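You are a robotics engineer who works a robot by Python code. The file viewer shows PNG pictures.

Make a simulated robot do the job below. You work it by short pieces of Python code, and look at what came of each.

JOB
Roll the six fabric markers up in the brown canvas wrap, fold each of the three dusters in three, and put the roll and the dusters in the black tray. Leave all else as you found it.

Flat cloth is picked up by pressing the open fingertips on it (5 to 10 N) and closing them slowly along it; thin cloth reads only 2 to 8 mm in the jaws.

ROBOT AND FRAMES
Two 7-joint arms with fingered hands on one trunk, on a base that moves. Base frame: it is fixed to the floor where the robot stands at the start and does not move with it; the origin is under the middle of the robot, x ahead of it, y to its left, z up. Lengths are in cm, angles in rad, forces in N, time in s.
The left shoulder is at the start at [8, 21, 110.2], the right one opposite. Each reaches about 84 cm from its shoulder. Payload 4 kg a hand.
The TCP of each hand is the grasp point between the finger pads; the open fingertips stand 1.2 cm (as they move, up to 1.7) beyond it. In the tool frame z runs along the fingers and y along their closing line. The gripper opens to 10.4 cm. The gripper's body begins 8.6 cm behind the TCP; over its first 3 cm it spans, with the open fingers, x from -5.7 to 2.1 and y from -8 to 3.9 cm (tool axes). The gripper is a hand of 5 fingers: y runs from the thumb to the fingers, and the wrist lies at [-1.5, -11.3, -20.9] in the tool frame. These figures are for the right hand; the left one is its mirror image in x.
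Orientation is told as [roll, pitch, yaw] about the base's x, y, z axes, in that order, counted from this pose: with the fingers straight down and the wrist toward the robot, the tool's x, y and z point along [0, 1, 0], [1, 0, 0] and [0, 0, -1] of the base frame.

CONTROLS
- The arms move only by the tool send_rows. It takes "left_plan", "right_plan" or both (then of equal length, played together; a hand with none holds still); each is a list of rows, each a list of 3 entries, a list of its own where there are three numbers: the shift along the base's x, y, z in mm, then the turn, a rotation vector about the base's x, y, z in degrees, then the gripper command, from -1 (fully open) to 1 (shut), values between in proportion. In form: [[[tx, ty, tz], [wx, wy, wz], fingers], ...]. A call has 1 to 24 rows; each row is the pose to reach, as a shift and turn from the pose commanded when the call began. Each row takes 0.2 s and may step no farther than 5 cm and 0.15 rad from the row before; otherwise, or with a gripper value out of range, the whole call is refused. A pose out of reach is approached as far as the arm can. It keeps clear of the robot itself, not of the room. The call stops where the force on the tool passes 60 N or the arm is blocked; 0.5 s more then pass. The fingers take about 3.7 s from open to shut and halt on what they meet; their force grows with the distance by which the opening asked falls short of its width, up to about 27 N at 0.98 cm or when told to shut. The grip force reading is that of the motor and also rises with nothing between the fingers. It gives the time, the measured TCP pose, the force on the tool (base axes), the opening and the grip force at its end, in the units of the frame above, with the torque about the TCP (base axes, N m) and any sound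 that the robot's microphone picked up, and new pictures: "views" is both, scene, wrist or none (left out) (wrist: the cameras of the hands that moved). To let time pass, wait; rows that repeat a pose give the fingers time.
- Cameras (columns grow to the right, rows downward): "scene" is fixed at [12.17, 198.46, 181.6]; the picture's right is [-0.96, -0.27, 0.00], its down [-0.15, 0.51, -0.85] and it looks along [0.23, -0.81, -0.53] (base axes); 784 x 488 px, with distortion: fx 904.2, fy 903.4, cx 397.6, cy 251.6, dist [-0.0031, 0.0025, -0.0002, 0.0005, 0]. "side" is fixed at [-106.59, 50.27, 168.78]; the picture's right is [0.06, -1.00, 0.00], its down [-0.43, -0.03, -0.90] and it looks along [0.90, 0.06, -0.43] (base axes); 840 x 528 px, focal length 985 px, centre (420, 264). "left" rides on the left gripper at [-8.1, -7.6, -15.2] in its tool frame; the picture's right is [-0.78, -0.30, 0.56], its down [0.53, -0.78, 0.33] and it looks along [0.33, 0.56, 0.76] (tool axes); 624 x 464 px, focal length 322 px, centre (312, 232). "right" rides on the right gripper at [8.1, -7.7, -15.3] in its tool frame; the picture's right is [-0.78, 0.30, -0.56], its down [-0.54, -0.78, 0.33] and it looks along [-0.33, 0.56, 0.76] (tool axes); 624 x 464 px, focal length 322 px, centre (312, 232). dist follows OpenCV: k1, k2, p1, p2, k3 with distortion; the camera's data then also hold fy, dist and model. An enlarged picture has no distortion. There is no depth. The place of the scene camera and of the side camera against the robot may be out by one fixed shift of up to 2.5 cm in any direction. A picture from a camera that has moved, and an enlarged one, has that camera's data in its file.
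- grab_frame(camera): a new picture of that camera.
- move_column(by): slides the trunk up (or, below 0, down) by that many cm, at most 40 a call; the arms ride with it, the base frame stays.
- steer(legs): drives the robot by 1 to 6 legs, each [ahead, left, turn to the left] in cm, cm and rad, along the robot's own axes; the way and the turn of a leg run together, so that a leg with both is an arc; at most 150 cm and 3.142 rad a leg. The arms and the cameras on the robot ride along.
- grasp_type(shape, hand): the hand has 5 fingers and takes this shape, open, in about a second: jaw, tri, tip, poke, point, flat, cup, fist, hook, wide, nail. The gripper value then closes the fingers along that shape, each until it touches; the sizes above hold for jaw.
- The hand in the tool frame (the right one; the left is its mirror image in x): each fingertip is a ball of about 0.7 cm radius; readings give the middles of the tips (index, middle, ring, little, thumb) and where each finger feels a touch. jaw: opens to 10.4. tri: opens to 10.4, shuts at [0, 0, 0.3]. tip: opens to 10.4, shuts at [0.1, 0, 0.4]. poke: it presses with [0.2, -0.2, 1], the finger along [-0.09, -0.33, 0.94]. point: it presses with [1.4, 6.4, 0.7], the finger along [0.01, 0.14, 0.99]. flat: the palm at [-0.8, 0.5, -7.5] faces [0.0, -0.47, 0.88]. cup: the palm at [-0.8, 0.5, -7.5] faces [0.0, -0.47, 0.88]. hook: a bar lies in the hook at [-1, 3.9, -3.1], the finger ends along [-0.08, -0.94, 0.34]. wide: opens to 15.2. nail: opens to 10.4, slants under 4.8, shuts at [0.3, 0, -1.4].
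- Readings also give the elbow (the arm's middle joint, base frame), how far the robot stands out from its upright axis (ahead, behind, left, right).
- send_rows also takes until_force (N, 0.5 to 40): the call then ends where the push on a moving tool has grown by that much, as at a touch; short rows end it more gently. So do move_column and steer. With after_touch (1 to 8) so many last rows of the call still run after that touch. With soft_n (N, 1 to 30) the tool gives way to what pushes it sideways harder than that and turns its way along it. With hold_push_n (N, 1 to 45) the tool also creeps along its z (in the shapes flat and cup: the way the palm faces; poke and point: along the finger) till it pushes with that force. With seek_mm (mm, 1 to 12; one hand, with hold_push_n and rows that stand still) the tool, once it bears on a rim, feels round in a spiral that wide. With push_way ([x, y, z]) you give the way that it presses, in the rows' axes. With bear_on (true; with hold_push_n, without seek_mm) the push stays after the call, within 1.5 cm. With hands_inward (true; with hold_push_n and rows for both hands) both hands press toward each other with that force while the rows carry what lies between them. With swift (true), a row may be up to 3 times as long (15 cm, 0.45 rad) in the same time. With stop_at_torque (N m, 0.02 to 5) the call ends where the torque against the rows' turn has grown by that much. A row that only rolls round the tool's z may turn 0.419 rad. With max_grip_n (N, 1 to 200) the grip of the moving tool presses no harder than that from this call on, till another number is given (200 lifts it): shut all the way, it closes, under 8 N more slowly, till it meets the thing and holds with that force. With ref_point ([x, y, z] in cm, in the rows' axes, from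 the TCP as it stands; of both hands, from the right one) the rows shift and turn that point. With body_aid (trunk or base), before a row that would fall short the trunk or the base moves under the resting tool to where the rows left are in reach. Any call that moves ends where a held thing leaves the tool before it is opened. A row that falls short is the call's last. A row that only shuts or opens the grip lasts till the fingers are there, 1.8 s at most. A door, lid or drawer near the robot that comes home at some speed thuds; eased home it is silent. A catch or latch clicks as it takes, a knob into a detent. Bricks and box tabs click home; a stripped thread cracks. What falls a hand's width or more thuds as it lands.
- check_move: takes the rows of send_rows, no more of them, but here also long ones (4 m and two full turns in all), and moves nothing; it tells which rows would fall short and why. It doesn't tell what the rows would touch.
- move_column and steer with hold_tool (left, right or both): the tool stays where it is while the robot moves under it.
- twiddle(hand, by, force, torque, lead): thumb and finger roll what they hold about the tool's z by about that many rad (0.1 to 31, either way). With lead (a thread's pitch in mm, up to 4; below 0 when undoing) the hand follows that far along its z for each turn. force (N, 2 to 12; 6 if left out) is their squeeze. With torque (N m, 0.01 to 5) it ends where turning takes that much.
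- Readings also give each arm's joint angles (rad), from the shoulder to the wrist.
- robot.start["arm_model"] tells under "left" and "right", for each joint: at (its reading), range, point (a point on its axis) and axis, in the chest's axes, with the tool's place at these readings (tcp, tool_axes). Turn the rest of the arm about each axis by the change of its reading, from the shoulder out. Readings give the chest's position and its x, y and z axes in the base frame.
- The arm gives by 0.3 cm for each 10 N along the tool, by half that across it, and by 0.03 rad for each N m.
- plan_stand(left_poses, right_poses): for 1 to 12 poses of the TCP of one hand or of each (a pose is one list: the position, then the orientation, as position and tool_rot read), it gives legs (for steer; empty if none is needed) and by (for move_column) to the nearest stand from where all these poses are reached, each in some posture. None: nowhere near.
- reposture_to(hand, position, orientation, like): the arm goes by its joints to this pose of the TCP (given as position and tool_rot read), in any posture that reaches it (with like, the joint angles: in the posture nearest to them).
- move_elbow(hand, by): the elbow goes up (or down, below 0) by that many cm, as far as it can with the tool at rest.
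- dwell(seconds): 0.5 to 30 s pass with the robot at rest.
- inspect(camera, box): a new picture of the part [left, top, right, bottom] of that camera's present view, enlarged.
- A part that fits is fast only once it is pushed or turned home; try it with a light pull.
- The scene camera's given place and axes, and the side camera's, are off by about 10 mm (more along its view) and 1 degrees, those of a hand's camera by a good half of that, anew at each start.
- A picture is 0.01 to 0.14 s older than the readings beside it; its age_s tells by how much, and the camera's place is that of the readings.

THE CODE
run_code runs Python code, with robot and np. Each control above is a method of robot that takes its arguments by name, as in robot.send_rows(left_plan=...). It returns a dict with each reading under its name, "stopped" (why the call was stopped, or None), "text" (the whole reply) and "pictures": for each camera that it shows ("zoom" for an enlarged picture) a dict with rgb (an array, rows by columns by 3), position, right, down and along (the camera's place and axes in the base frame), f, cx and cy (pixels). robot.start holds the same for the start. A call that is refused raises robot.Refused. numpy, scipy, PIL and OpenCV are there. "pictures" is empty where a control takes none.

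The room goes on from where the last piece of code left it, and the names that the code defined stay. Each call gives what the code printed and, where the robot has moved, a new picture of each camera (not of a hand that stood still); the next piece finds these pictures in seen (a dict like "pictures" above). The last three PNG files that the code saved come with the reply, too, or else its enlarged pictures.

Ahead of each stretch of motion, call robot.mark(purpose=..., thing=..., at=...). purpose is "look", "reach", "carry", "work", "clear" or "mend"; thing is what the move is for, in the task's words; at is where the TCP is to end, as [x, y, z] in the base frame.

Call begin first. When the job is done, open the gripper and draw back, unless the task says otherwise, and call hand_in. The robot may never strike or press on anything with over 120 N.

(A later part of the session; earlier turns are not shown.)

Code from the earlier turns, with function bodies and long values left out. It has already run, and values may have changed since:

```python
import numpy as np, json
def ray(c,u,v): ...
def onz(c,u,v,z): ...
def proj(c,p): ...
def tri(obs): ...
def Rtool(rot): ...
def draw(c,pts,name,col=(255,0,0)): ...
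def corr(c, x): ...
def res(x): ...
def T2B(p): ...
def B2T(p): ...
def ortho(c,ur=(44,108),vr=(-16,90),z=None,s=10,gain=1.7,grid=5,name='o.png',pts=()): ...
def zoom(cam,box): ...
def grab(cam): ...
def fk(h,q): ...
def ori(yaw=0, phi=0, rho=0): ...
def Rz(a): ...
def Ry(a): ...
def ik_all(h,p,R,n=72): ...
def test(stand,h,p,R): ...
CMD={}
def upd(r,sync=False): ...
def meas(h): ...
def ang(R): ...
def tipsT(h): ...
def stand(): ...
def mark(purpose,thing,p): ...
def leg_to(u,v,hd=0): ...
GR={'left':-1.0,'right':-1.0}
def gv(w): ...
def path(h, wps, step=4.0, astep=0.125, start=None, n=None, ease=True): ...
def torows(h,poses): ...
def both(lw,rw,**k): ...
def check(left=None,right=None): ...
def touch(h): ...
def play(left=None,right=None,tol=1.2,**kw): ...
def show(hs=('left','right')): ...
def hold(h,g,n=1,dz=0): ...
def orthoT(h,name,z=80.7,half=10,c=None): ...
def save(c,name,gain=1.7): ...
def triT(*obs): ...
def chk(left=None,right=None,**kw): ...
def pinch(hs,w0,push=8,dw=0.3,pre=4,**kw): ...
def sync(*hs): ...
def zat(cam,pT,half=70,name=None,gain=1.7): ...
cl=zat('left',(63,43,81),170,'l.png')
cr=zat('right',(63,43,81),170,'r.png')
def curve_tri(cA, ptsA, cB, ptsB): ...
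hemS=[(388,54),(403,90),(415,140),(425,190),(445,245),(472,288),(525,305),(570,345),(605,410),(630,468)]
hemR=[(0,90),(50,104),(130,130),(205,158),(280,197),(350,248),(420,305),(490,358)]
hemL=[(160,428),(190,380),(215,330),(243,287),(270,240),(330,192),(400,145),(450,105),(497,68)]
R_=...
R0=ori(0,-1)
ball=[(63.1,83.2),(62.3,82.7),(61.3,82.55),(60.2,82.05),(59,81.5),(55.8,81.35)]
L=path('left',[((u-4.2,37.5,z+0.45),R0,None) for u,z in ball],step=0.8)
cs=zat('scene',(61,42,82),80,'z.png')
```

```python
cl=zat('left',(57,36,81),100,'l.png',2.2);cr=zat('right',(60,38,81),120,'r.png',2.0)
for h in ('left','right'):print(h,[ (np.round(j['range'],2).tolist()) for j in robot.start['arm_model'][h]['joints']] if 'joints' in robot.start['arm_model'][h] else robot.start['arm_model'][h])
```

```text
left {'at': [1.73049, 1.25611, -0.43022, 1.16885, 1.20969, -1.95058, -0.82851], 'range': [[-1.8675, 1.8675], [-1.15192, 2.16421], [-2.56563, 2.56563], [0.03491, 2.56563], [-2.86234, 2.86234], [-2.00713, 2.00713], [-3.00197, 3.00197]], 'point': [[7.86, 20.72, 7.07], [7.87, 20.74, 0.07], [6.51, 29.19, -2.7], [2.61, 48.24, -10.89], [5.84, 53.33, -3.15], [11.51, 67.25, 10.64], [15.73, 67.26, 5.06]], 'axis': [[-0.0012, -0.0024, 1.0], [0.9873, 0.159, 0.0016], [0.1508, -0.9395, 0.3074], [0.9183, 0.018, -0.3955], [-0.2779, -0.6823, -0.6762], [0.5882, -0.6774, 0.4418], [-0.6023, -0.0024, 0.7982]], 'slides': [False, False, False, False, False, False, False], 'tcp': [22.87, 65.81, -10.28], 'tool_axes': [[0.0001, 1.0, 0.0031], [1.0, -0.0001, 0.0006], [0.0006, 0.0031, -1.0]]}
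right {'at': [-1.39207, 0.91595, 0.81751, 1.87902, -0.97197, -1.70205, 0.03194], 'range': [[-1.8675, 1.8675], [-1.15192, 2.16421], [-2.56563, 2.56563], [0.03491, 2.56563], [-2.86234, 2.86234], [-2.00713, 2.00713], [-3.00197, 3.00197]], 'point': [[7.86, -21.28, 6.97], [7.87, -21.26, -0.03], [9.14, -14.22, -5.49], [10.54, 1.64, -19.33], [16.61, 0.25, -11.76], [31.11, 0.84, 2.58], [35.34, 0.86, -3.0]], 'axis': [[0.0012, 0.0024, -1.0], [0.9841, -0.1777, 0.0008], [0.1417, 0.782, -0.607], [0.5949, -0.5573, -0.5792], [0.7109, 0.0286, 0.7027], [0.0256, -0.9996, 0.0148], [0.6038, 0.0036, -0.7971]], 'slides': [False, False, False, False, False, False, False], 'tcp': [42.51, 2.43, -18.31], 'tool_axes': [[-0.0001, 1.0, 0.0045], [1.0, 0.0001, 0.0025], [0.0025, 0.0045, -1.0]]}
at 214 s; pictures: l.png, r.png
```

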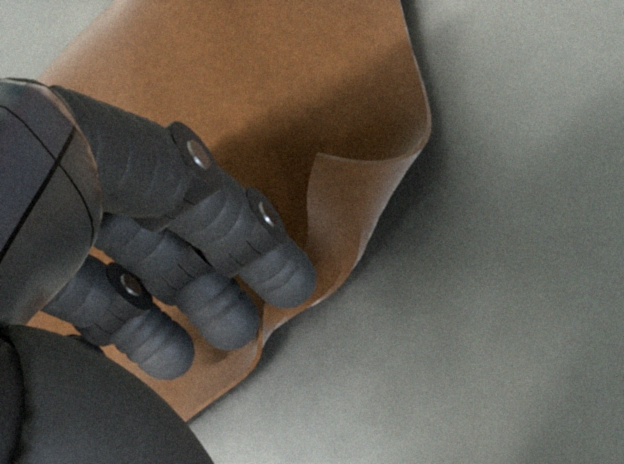

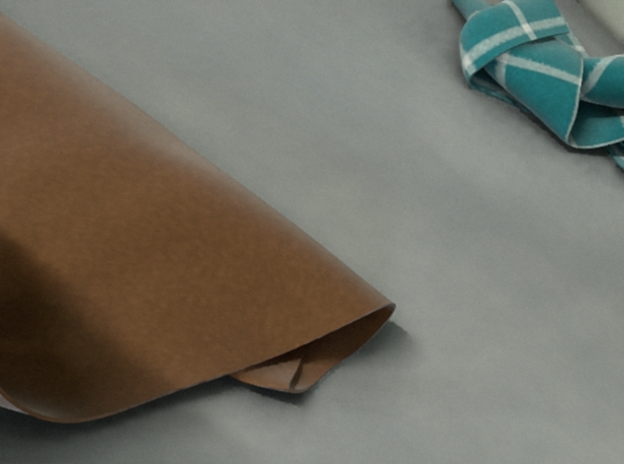

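```python
L=path('left',[((51.3,35.3,81.8),None,None),((50.3,32.8,81.8),None,None)],step=0.9,ease=False)
L+=path('left',[((50.5,32.6,83.5),None,None),((56,36.5,86.6),None,gv(8)),((63.7,42,85.8),ori(0,0),gv(9.3))],start=L[-1],step=3)
if chk(L):
    mark('work','canvas wrap',L[-1][0])
    play(L);show(['left']);print(tipsT('left'))
cs=zat('scene',(61,42,82),80,'z.png')
ortho(cs,ur=(50,74),vr=(26,60),z=80.5,s=25,grid=2,name='o.png');
```

```text
t 218.3 stand [ 15.08  42.47 123.06  -0.87]
  l [63.69 41.9  85.76] [-0.29 -0.11  0.  ] gap 9.15 grip 0.1 F [ 0.66  0.93 -1.4 ] elb [37.66 67.94 97.  ] q [ 0.22  0.55 -1.12  1.62 -0.03 -1.47  0.94]
[[69.05 41.27 85.36]
 [69.04 43.   85.35]
 [68.96 44.62 85.79]
 [69.   46.21 87.49]
 [58.26 41.98 85.49]]
at 218 s; pictures: scene, left, side, z.png, o.png
```

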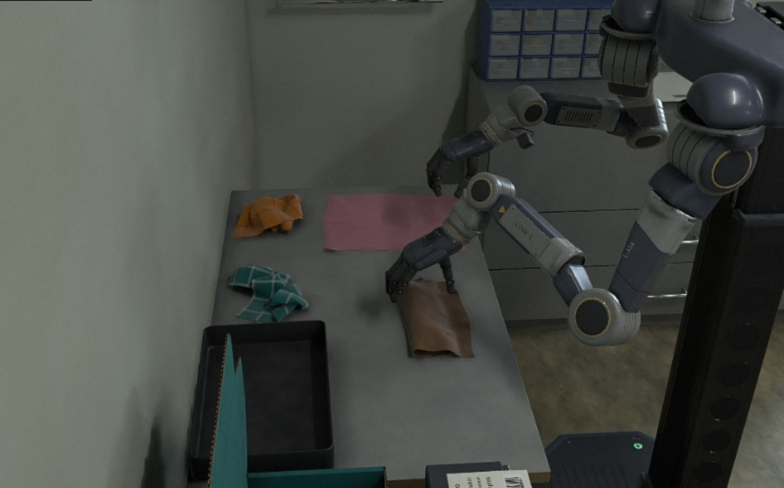

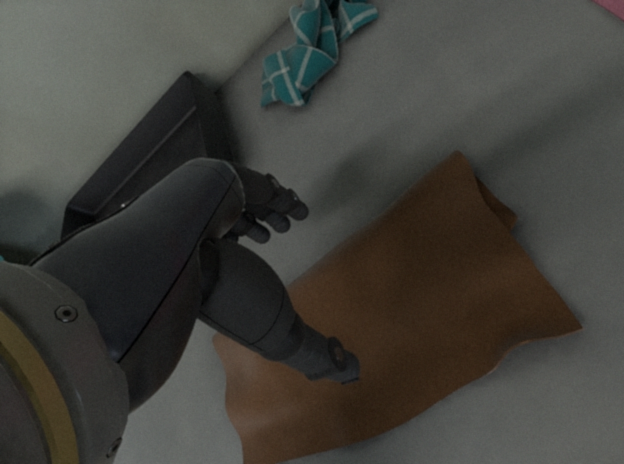

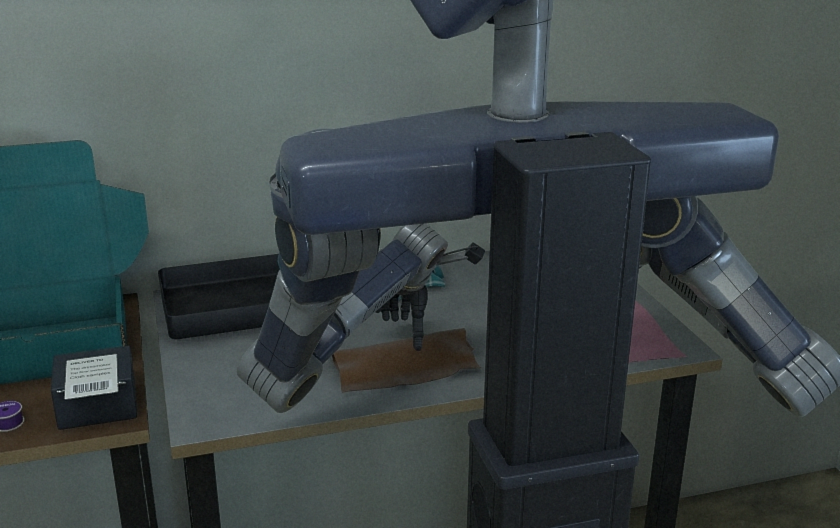

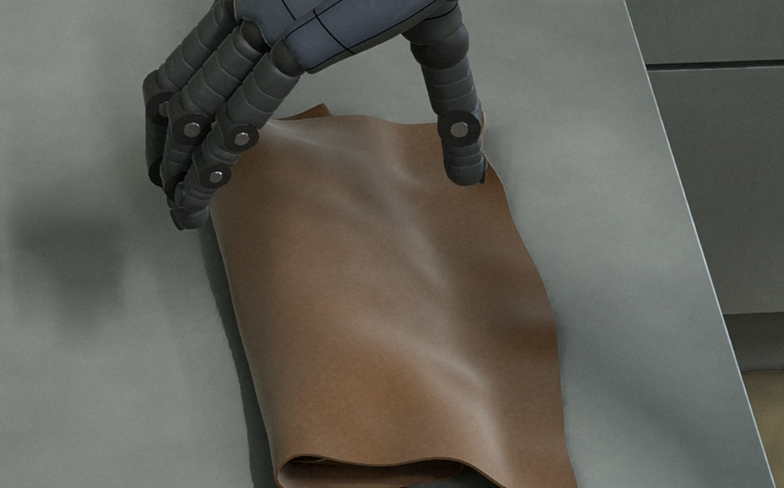

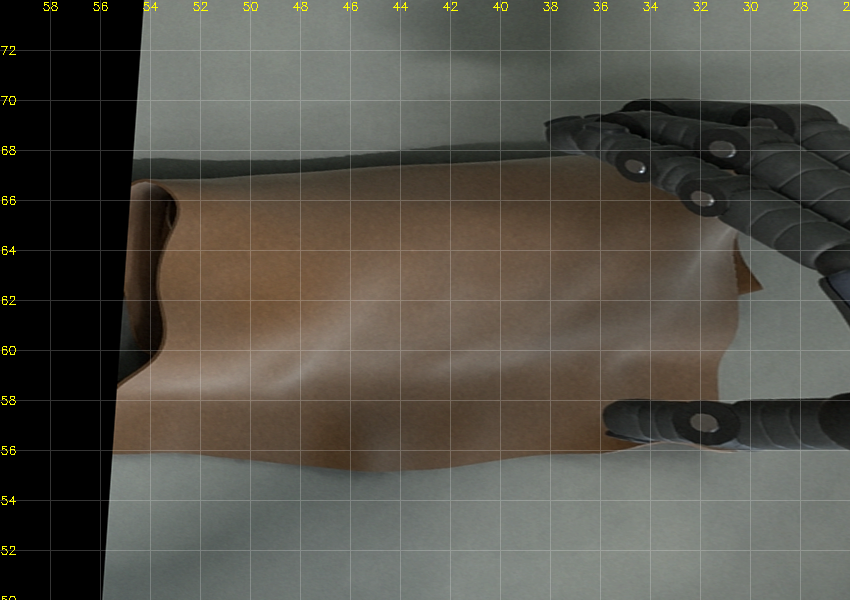

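```python
R0=ori(-1,0.3)
L=path('left',[((63.8,42,84.0),R0,gv(8.0)),((63.8,42,81.55),R0,gv(7.8))],step=1.2)
p=L[-1][0]
L+=[(p,R0,gv(w)) for w in np.arange(7.4,2.0,-0.45)]
if chk(L):
    mark('reach','roll',p)
    play(L,max_grip_n=10);show(['left']);print(tipsT('left'))
cs=zat('scene',(61,42,82),80,'z.png')
```

```text
> ['left_mean force: [-0.3, 0.74, 0.45]', 'right_mean force: [0.4, 0.67, -0.51]']
t 223.5 stand [ 15.08  42.47 123.06  -0.87]
  l [63.79 41.94 81.52] [-0.81  0.4   0.  ] gap 4.37 grip 10.3 F [0.21 0.88 1.4 ] elb [35.92 68.14 96.2 ] q [ 0.26  0.48 -1.17  1.54 -0.08 -1.33  0.96]
    touch [[-0.59, 2.53, 0.45], [1.18, 2.28, 0.42], None, None, [0.02, -2.46, 0.38]]
[[66.81 41.33 81.09]
 [66.65 43.02 81.23]
 [66.53 44.67 81.51]
 [66.42 46.22 82.85]
 [60.81 41.87 81.23]]
at 224 s; pictures: scene, left, side, z.png
```

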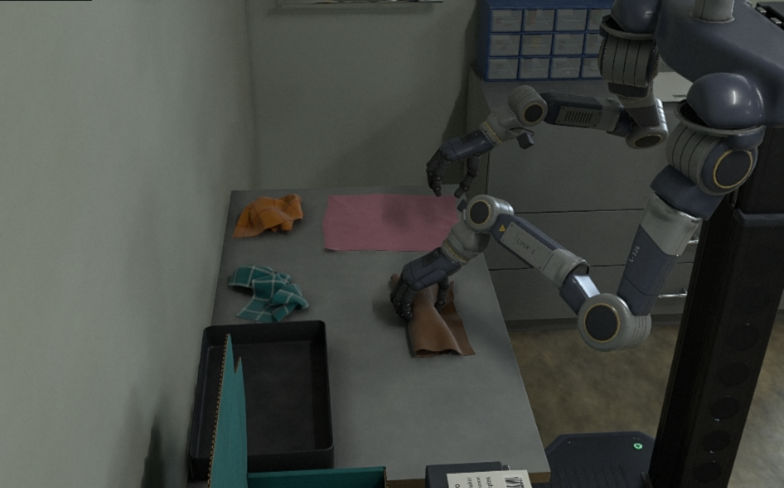

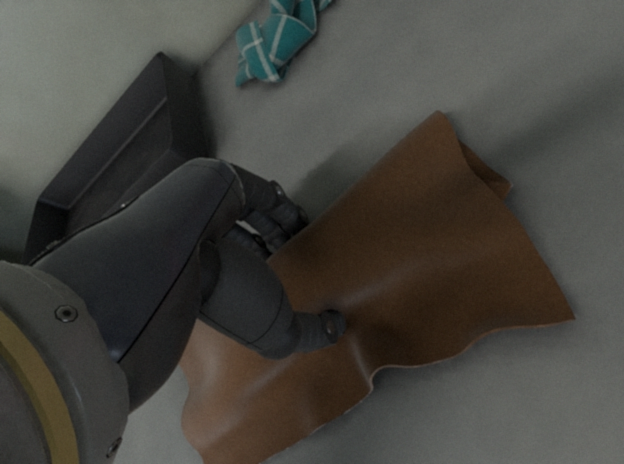

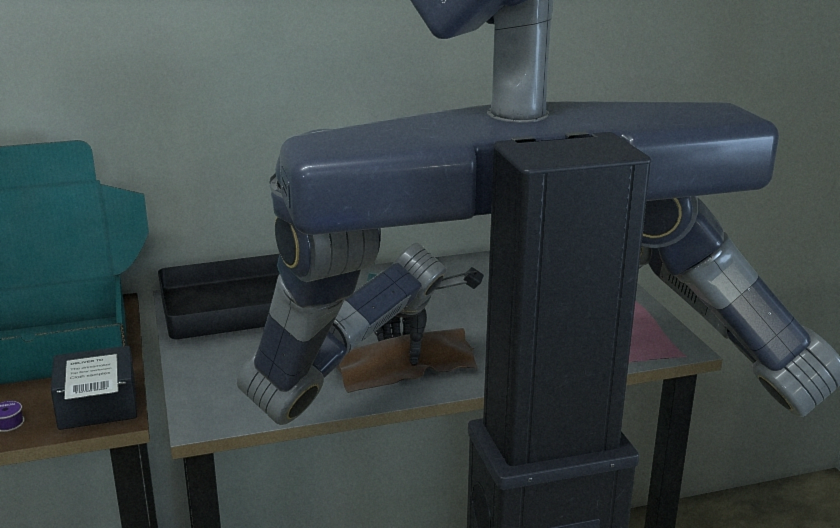

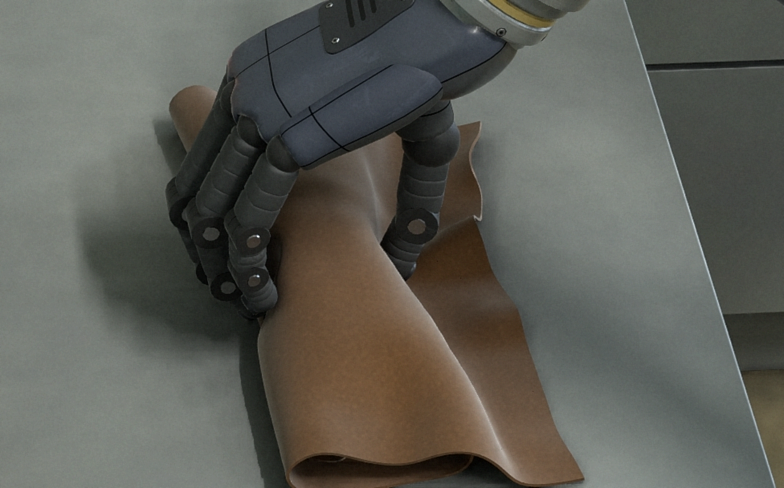

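```python
p,R0=CMD['left']
L=[(p+[0,0,dz],R0,GR['left']) for dz in (0.3,0.8,1.5,2.3,3.2,4.1,5.0,5.6)]
mark('carry','roll',L[-1][0])
play(L);show(['left'])
cs=zat('scene',(63,42,85),80,'z.png');cr=zat('right',(63,42,84),120,'r.png',2.0);cd=zat('side',(63,43,84),80,'s.png')
```

```text
t 225.6 stand [ 15.08  42.47 123.06  -0.87]
  l [63.81 41.94 87.05] [-1.21  0.29 -0.  ] gap 2.23 grip 1.0 F [ 0.66  1.25 -4.  ] elb [38.01 68.03 97.2 ] q [ 0.22  0.56 -1.11  1.65 -0.01 -1.49  0.92]
at 226 s; pictures: scene, left, side, z.png, r.png, s.png
```

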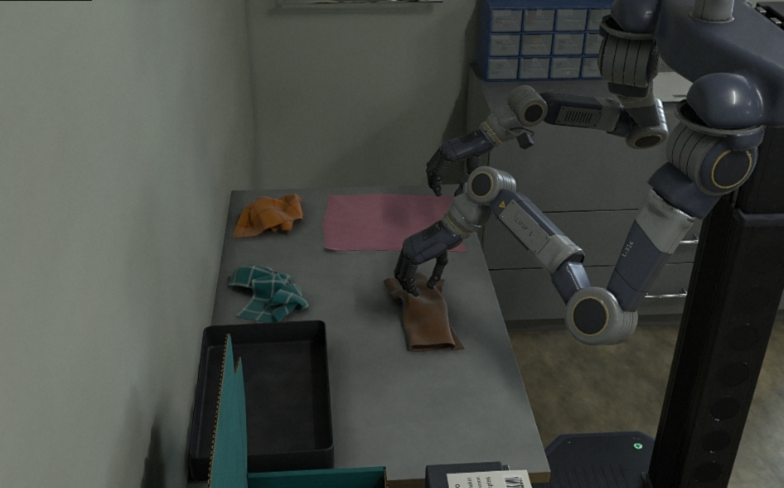

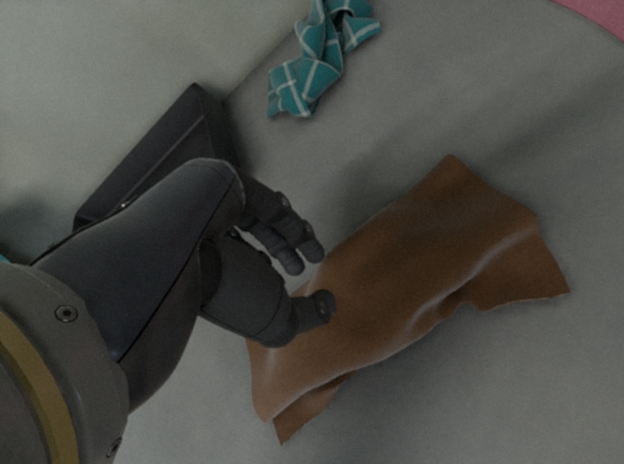

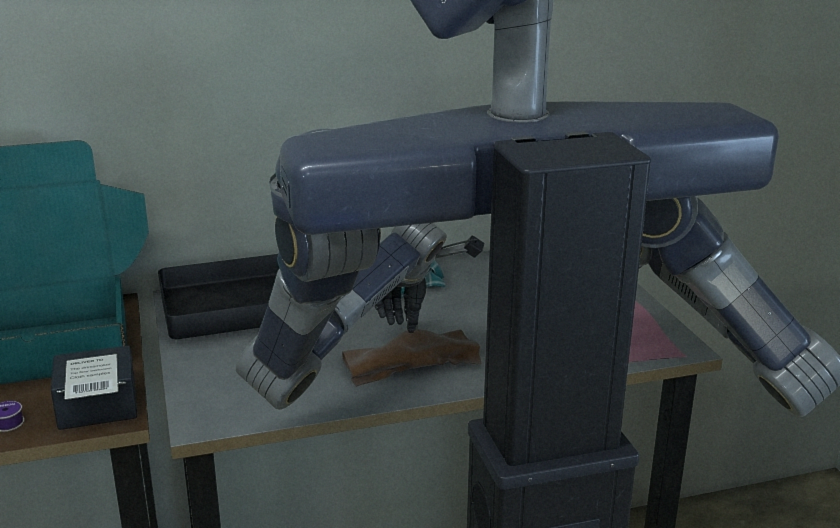

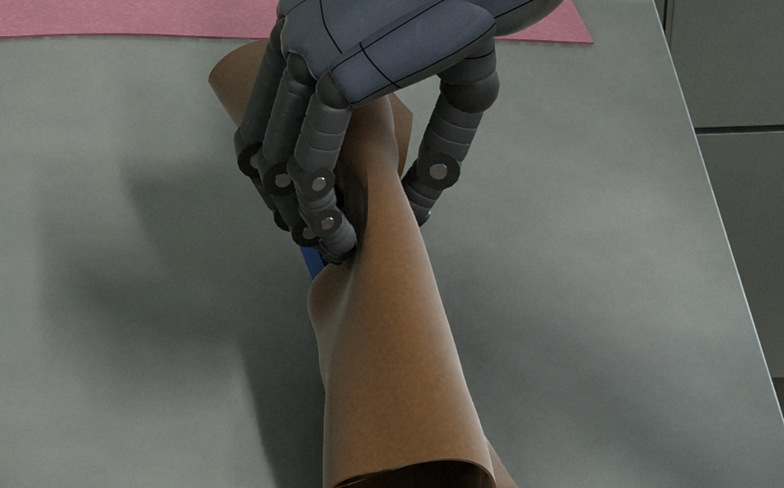

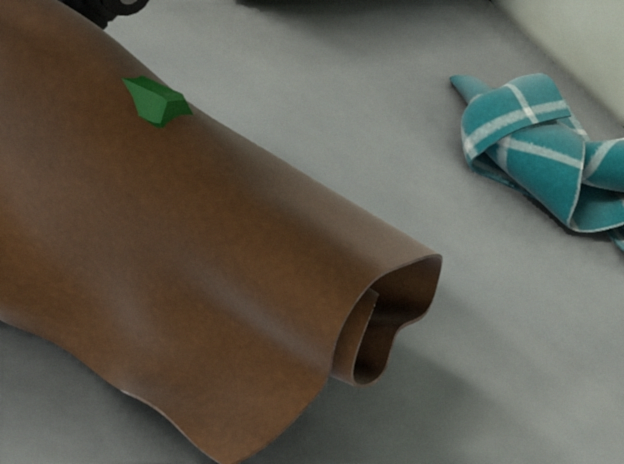

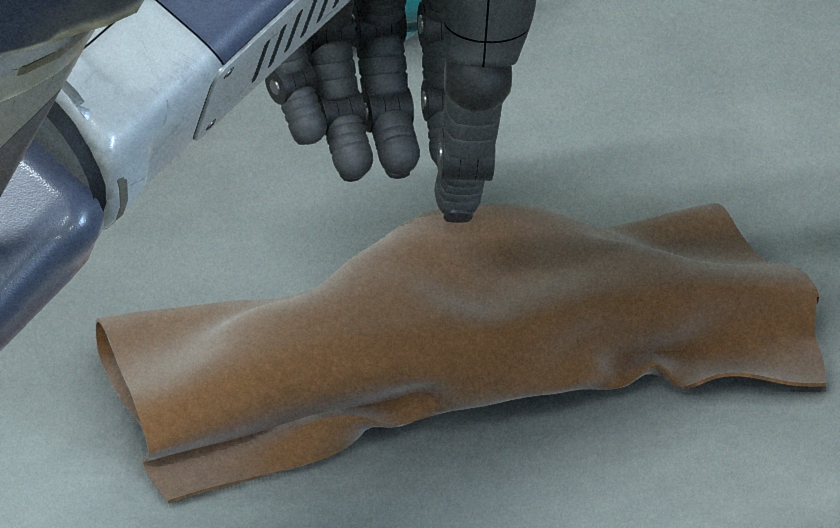

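```python
cs=zat('scene',(63,42,83),80,'z.png');cr=zat('right',(63,42,83),140,'r.png',2.0);cl=zat('left',(63,42,82),200,'l.png',2.2)
print(touch('left'))
```

```text
None
at 226 s; pictures: z.png, r.png, l.png
```

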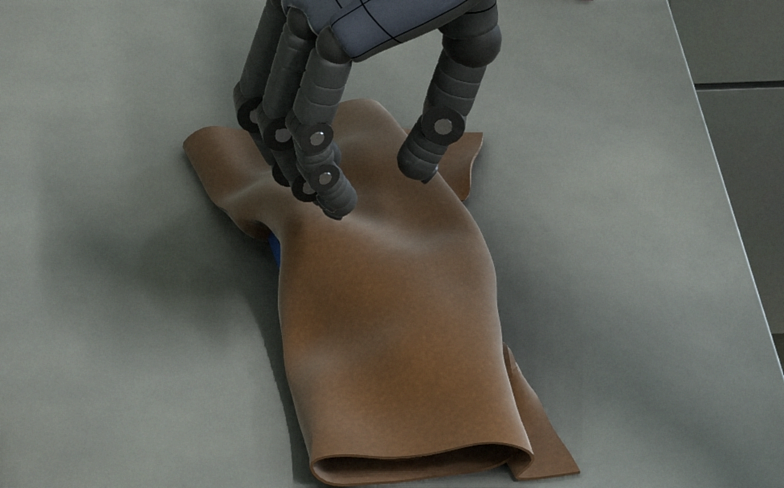

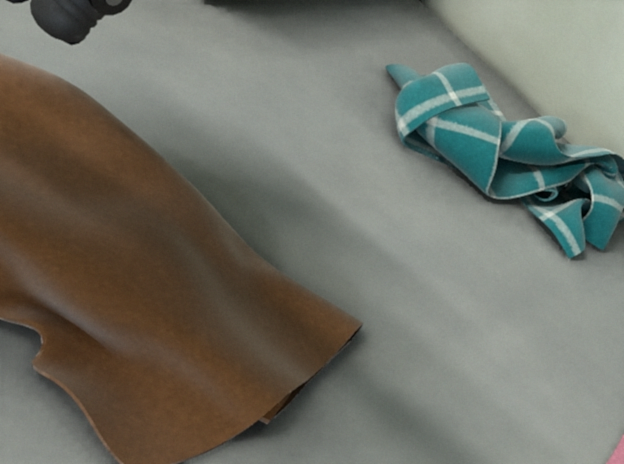

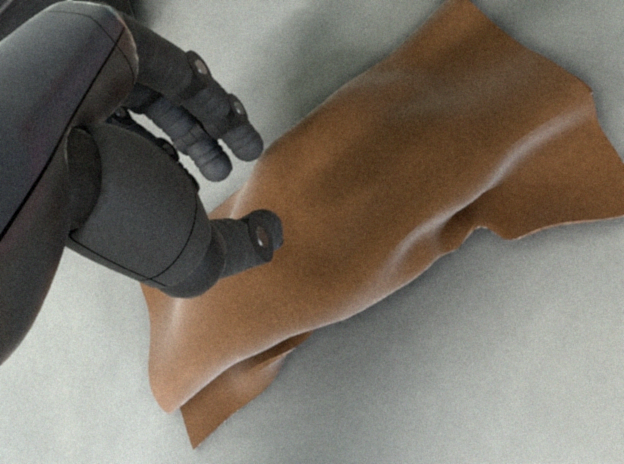

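```python
cs=zat('scene',(66,41,81.5),30,'z.png',2.4)
cs2=zat('scene',(63,54,81.5),35,'z2.png',2.8)
cd=zat('side',(63,43,82),80,'s.png')
```

```text
at 226 s; pictures: z.png, z2.png, s.png
```

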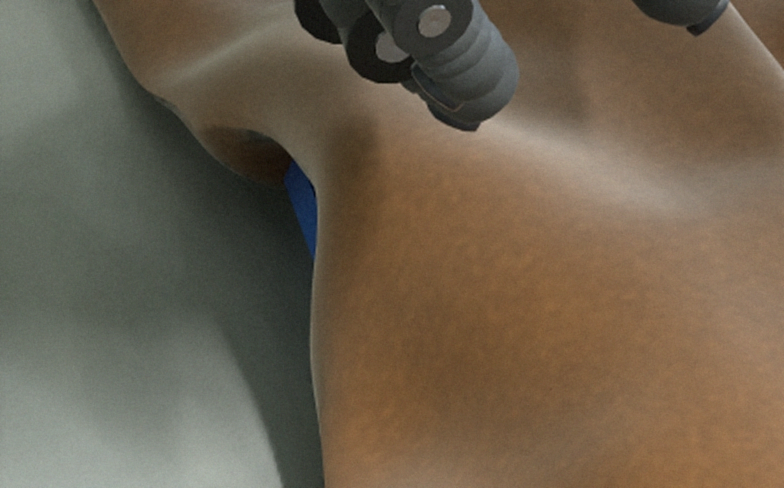

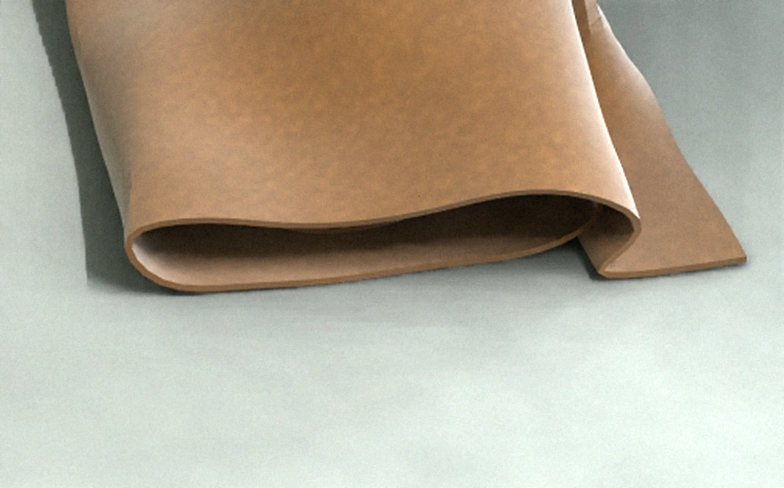

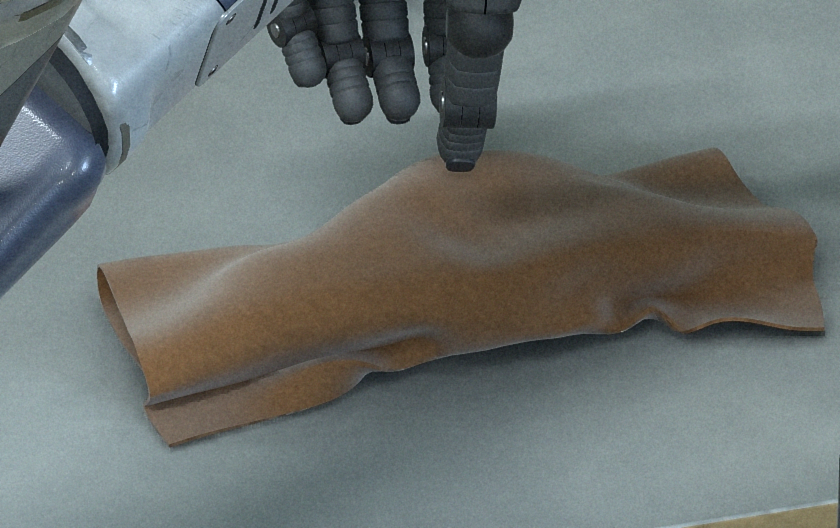

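```python
def campose(h,p,R):
    s=-1 if h=='left' else 1
    pos=p+R@np.array([s*8.1,-7.65,-15.25]);al=R@np.array([-s*.33,.56,.76]);ri=R@np.array([-.78,s*.3,-s*.56]);dn=R@np.array([-s*.535,-.78,.33])
    return pos,ri,dn,al
def px(h,p,R,q):
    pos,ri,dn,al=campose(h,np.array(p,float),R);d=np.array(q)-pos
    return pos.round(1),(312+322*d@ri/(d@al)).round(),(232+322*d@dn/(d@al)).round()
for p,o in [((67,50,88),(80,0,10)),((68,52,88),(70,0,10)),((68,52,88),(90,10,15)),((70,52,88),(60,0,0))]:
    R0=ori(*o);L=path('left',[((64.5,44,89),ori(15,0),None),(p,R0,None)])
    print(p,o,px('left',p,R0,(66,42,81)),px('left',p,R0,(66,36,81)),chk(L))
for p,o in [((80,26,88),(70,25,0)),((80,28,87),(85,25,10)),((82,28,87),(85,25,0))]:
    R0=ori(*o);L=path('right',[(p,R0,None)])
    print(p,o,px('right',p,R0,(66,42,81)),chk(None,L))
```

```text
(67, 50, 88) (80, 0, 10) (array([ 76.1,  40.6, 101.6]), np.float64(440.0), np.float64(423.0)) (array([ 76.1,  40.6, 101.6]), np.float64(526.0), np.float64(558.0)) True
(68, 52, 88) (70, 0, 10) (array([ 75.4,  41.2, 101.6]), np.float64(478.0), np.float64(459.0)) (array([ 75.4,  41.2, 101.6]), np.float64(607.0), np.float64(610.0)) True
(68, 52, 88) (90, 10, 15) (array([79.8, 42.3, 99.1]), np.float64(425.0), np.float64(505.0)) (array([79.8, 42.3, 99.1]), np.float64(485.0), np.float64(702.0)) True
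(70, 52, 88) (60, 0, 0) (array([ 73.2,  41.3, 103.2]), np.float64(465.0), np.float64(476.0)) (array([ 73.2,  41.3, 103.2]), np.float64(602.0), np.float64(606.0)) True
(80, 26, 88) (70, 25, 0) (array([67.8, 16.2, 98.6]), np.float64(64.0), np.float64(125.0)) True
check 13 right hand would fall short: row 12, 13 (row 12: joint 4 at its end (1 is at the shoulder); short by 2.3 cm and 0.105 rad; no clear posture reaches the last pose from here; it does with the base 10.0 cm ahead and 0.0 to the left and the trunk moved by -15.0; with body_aid the robot looks for a place from which the rows are in reach)
(80, 28, 87) (85, 25, 10) (array([73.5, 14.6, 98.7]), np.float64(149.0), np.float64(164.0)) False
check 12 right hand would fall short: row 11, 12 (row 11: joint 4 at its end (1 is at the shoulder); short by 1.3 cm and 0.052 rad; no clear posture reaches the last pose from here; it does with the base 10.0 cm ahead and 0.0 to the left; it does with the tool turned by [0.122, -0.454, -0.227] rad about the base axes; with body_aid the robot looks for a place from which the rows are in reach)
(82, 28, 87) (85, 25, 0) (array([72.8, 15.4, 97.6]), np.float64(105.0), np.float64(119.0)) False
at 226 s; pictures: scene, side
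```

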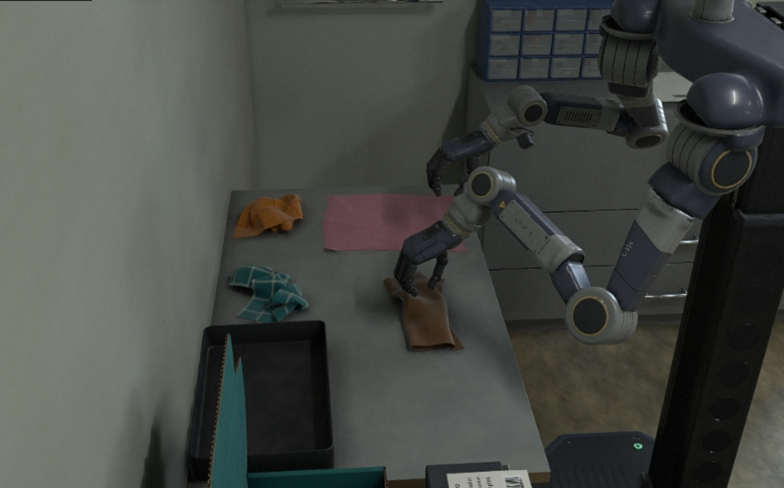

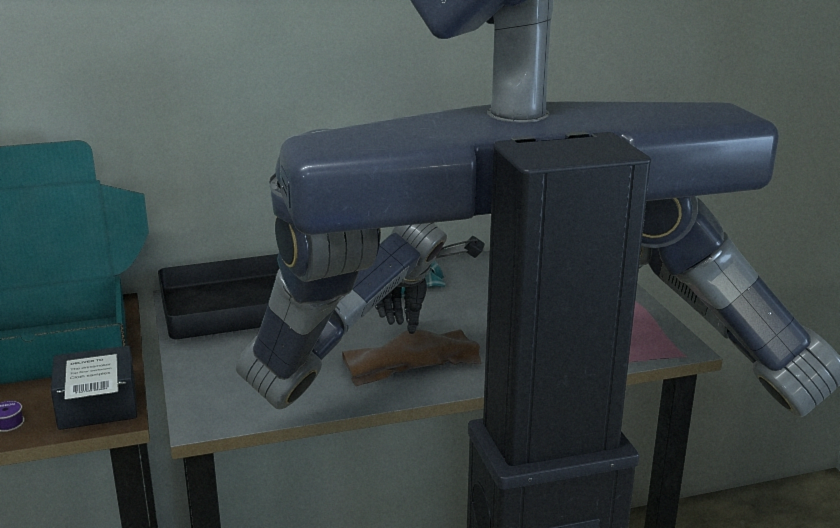

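```python
p,o=(69,43,88.5),(85,0,16)
R0=ori(*o);L=path('left',[((65,42,89.5),ori(18,0,2),None),(p,R0,None)])
print(px('left',p,R0,(66,42,81)),px('left',p,R0,(66,36,81)),px('left',p,R0,(66,49,81)))
if chk(L):
    mark('look','roll',p);play(L);show(['left'])
    cl=zat('left',(66,42,81),150,'l.png',2.6)
```

```text
(array([ 80.3,  34.3, 100.9]), np.float64(368.0), np.float64(331.0)) (array([ 80.3,  34.3, 100.9]), np.float64(411.0), np.float64(416.0)) (array([ 80.3,  34.3, 100.9]), np.float64(332.0), np.float64(259.0))
!! left off by 5.23 1.477
  > ['stopped in row 1 (left hand): the held thing left the tool; the commanded pose is now the measured one']
t 226.8 stand [ 15.08  42.47 123.06  -0.87]
  l [63.99 41.93 87.44] [1.6  0.17 0.17] gap 2.42 grip 0.1 F [-0.05  1.93 -1.5 ] elb [38.6 67.6 97.5] q [ 0.18  0.58 -1.09  1.64 -0.02 -1.53  0.97]
at 227 s; pictures: scene, left, side, l.png
```

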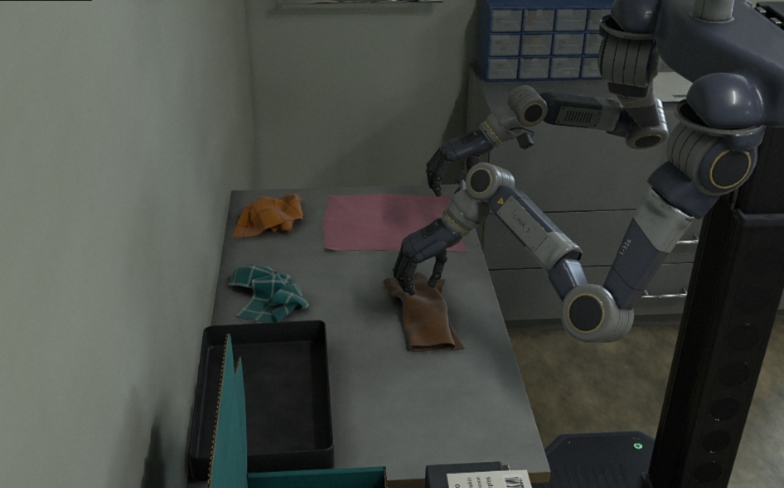

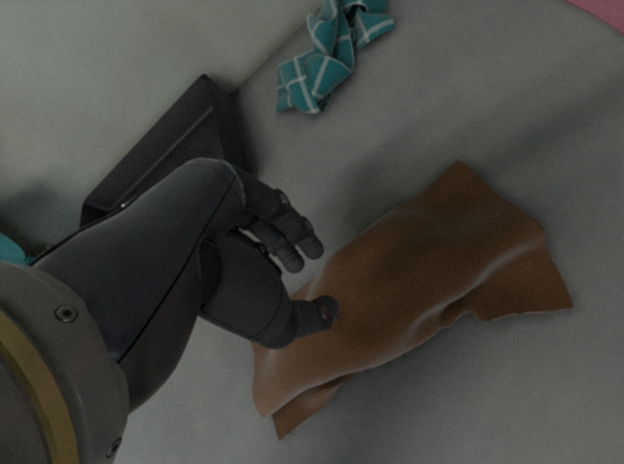

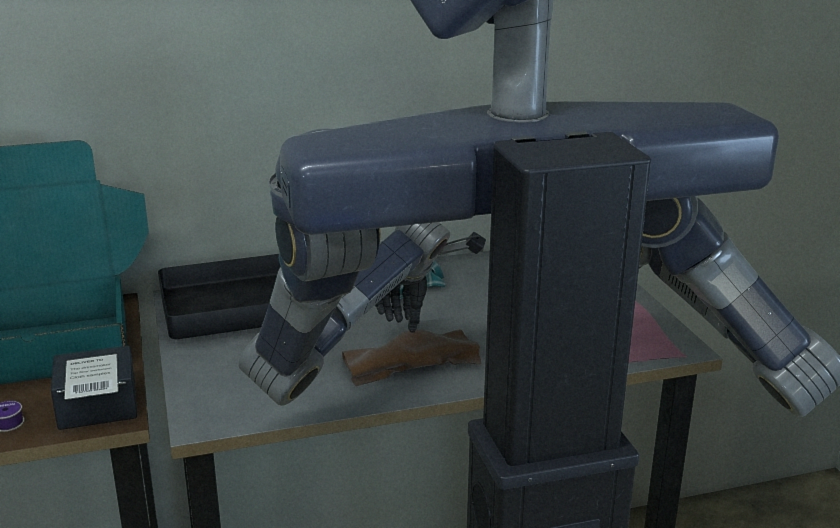

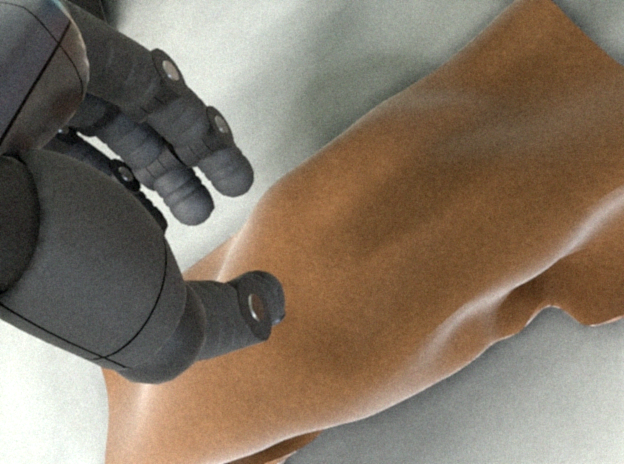

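```python
p,o=(69,44.5,88.5),(85,0,16)
R0=ori(*o);L=path('left',[((65,42,89.5),ori(18,0,2),None),(p,R0,None)])
if chk(L):
    mark('look','roll',p);play(L);show(['left'])
    cl=zat('left',(66,42,81),150,'l.png',2.6)
```

```text
t 230.2 stand [ 15.08  42.47 123.13  -0.87]
  l [69.06 44.54 88.54] [85.31  0.11 15.99] gap 2.44 grip 0.0 F [ 0.02 -0.54 -0.7 ] elb [ 49.76  52.61 113.1 ] q [-0.43  1.26 -1.02  0.25  0.54 -1.96  2.01]
at 230 s; pictures: scene, left, side, l.png
```

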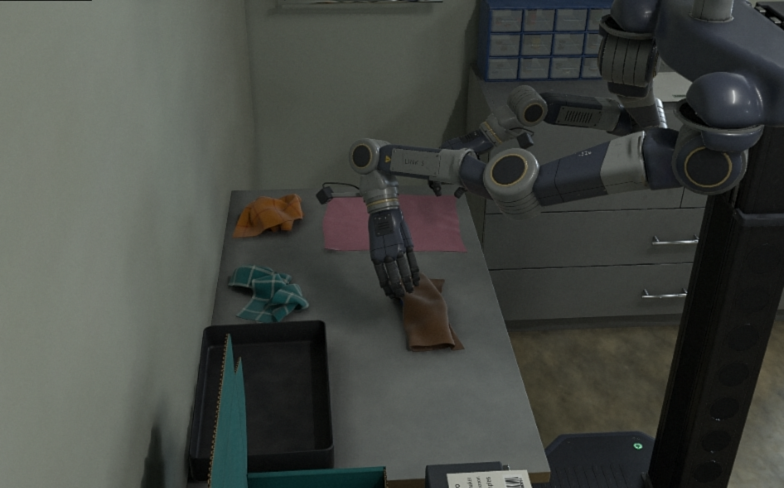

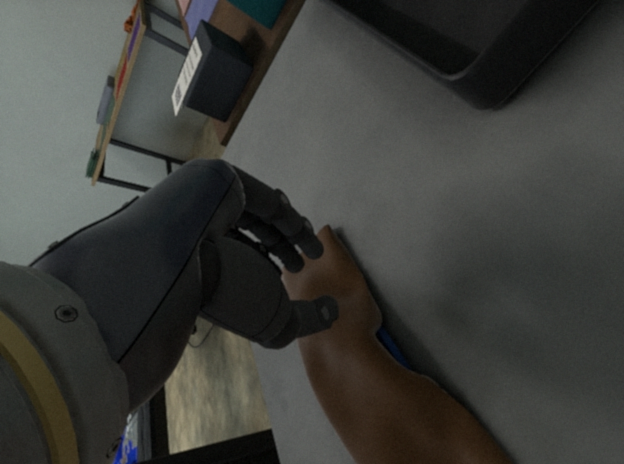

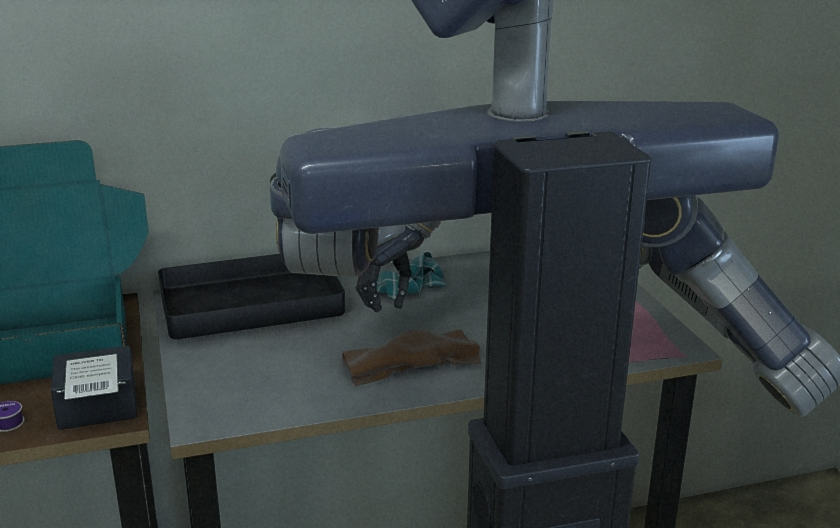

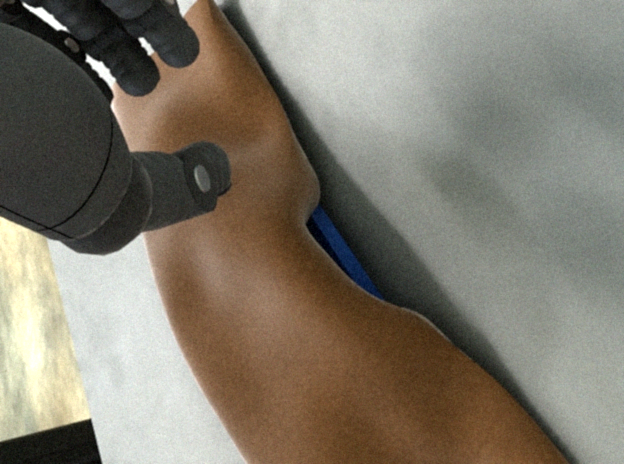

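```python
cl=zoom('left',[345,300,449,378]);save(cl,'l.png',3.5)
cl0=grab('left');ortho(cl0,ur=(56,76),vr=(30,58),z=80.7,s=30,grid=2,gain=3,name='o.png');
```

```text
at 230 s; pictures: l.png, o.png
```

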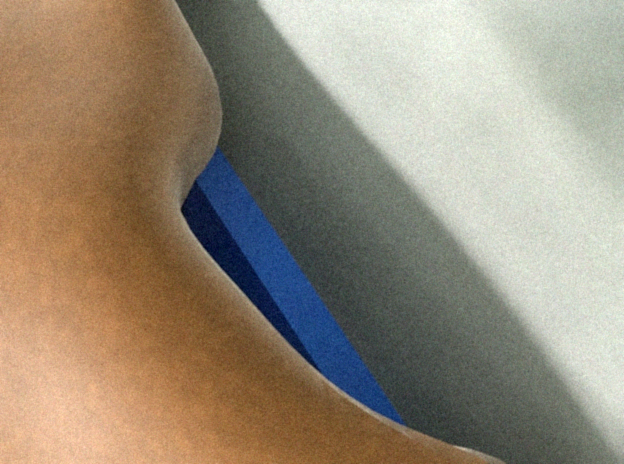

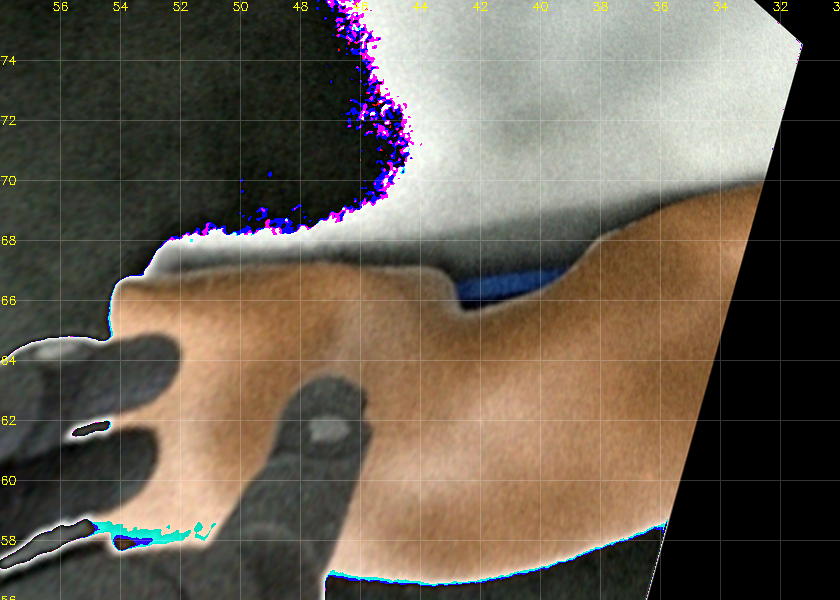

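```python
cs=zat('scene',(61,43,81),75,'z.png',2.0)
ortho(cs,ur=(50,74),vr=(26,60),z=80.3,s=25,grid=2,name='o.png');
cd=zat('side',(61,43,81),80)
ortho(cd,ur=(50,74),vr=(26,60),z=80.3,s=25,grid=2,name='o2.png');
```

```text
at 230 s; pictures: z.png, o.png, o2.png
```

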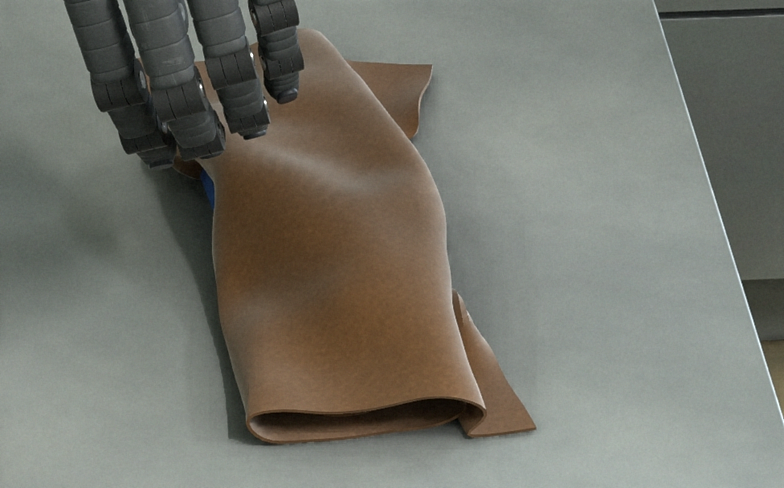

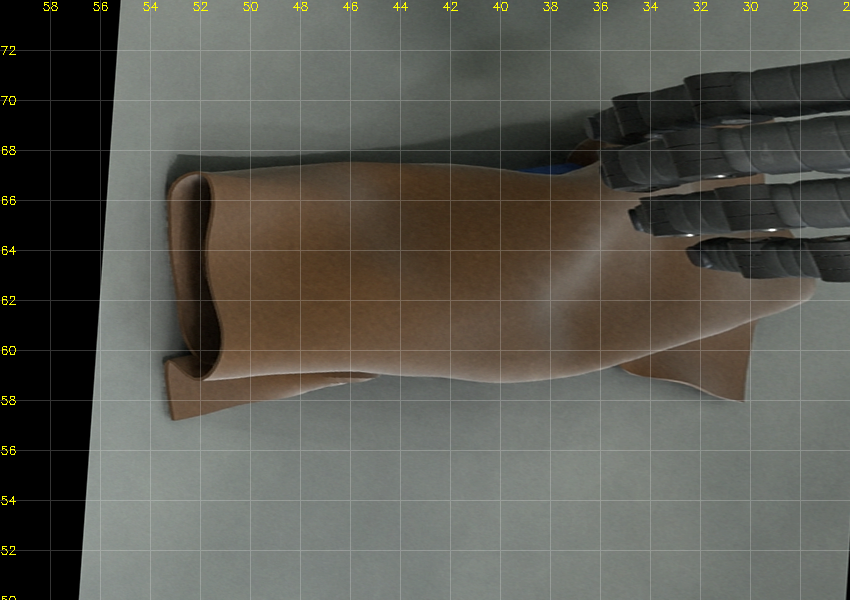

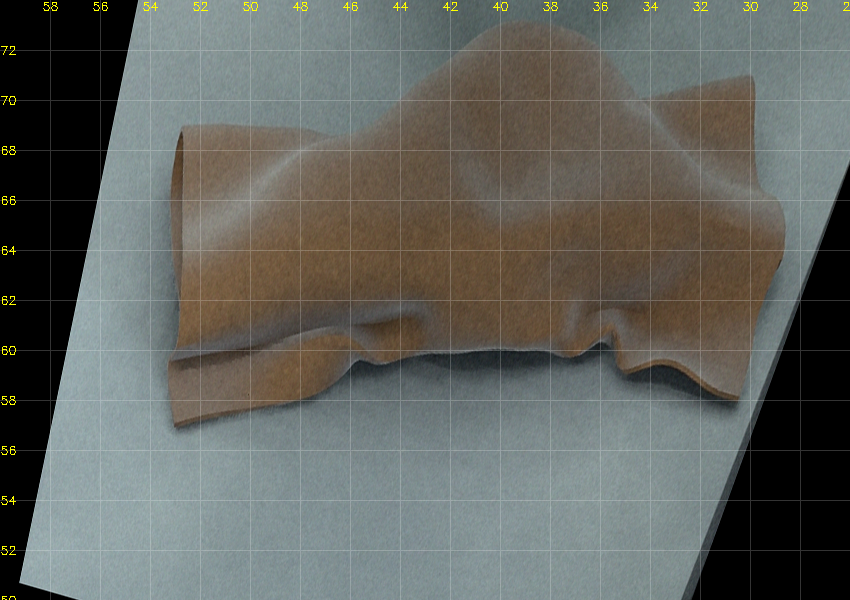

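```python
RL=ori(-5,0.5);RR_=ori(8,0.1)
L,R_=both([((62,49,89.5),ori(35,0,5),gv(4)),((55.5,51.3,86.5),ori(0,0),gv(5)),((54.8,51.3,84.0),RL,gv(5))],
          [((55.5,20,91),ori(8,10),gv(4)),((56.2,30.5,87),ori(8,2),gv(5)),((56.3,31.7,84.5),RR_,gv(5))])
print(len(L))
if chk(L,R_):
    mark('mend','canvas wrap',L[-1][0]);play(L,R_);show();print(tipsT('left'),tipsT('right'))
    orthoT('left','l.png',z=80.4,half=9);orthoT('right','r.png',z=80.4,half=9)
```

```text
14
t 234.1 stand [ 15.08  42.47 123.08  -0.87]
  l [54.84 51.26 84.04] [-5.16  0.57 -0.11] gap 4.83 grip 0.0 F [ 0.61  1.69 -0.2 ] elb [ 43.1   82.99 112.  ] q [ 0.74  1.16 -2.15  2.02  0.23 -1.26  1.63]
  r [56.39 31.69 84.5 ] [ 8.02 -0.    0.17] gap 4.9 grip 0.0 F [ 1.42 -0.19 -0.3 ] elb [20.79 15.45 93.6 ] q [-1.53 -0.16  1.09  1.99 -0.05 -1.29  0.34]
[[58.03 50.43 83.69]
 [58.06 52.16 83.64]
 [58.41 53.7  84.01]
 [58.63 55.22 85.24]
 [51.68 51.72 83.73]] [[59.53 32.82 84.09]
 [59.7  31.08 84.11]
 [59.96 29.36 84.52]
 [60.37 27.93 85.68]
 [53.16 31.21 84.26]]
at 234 s; pictures: scene, right, left, side, l.png, r.png
```

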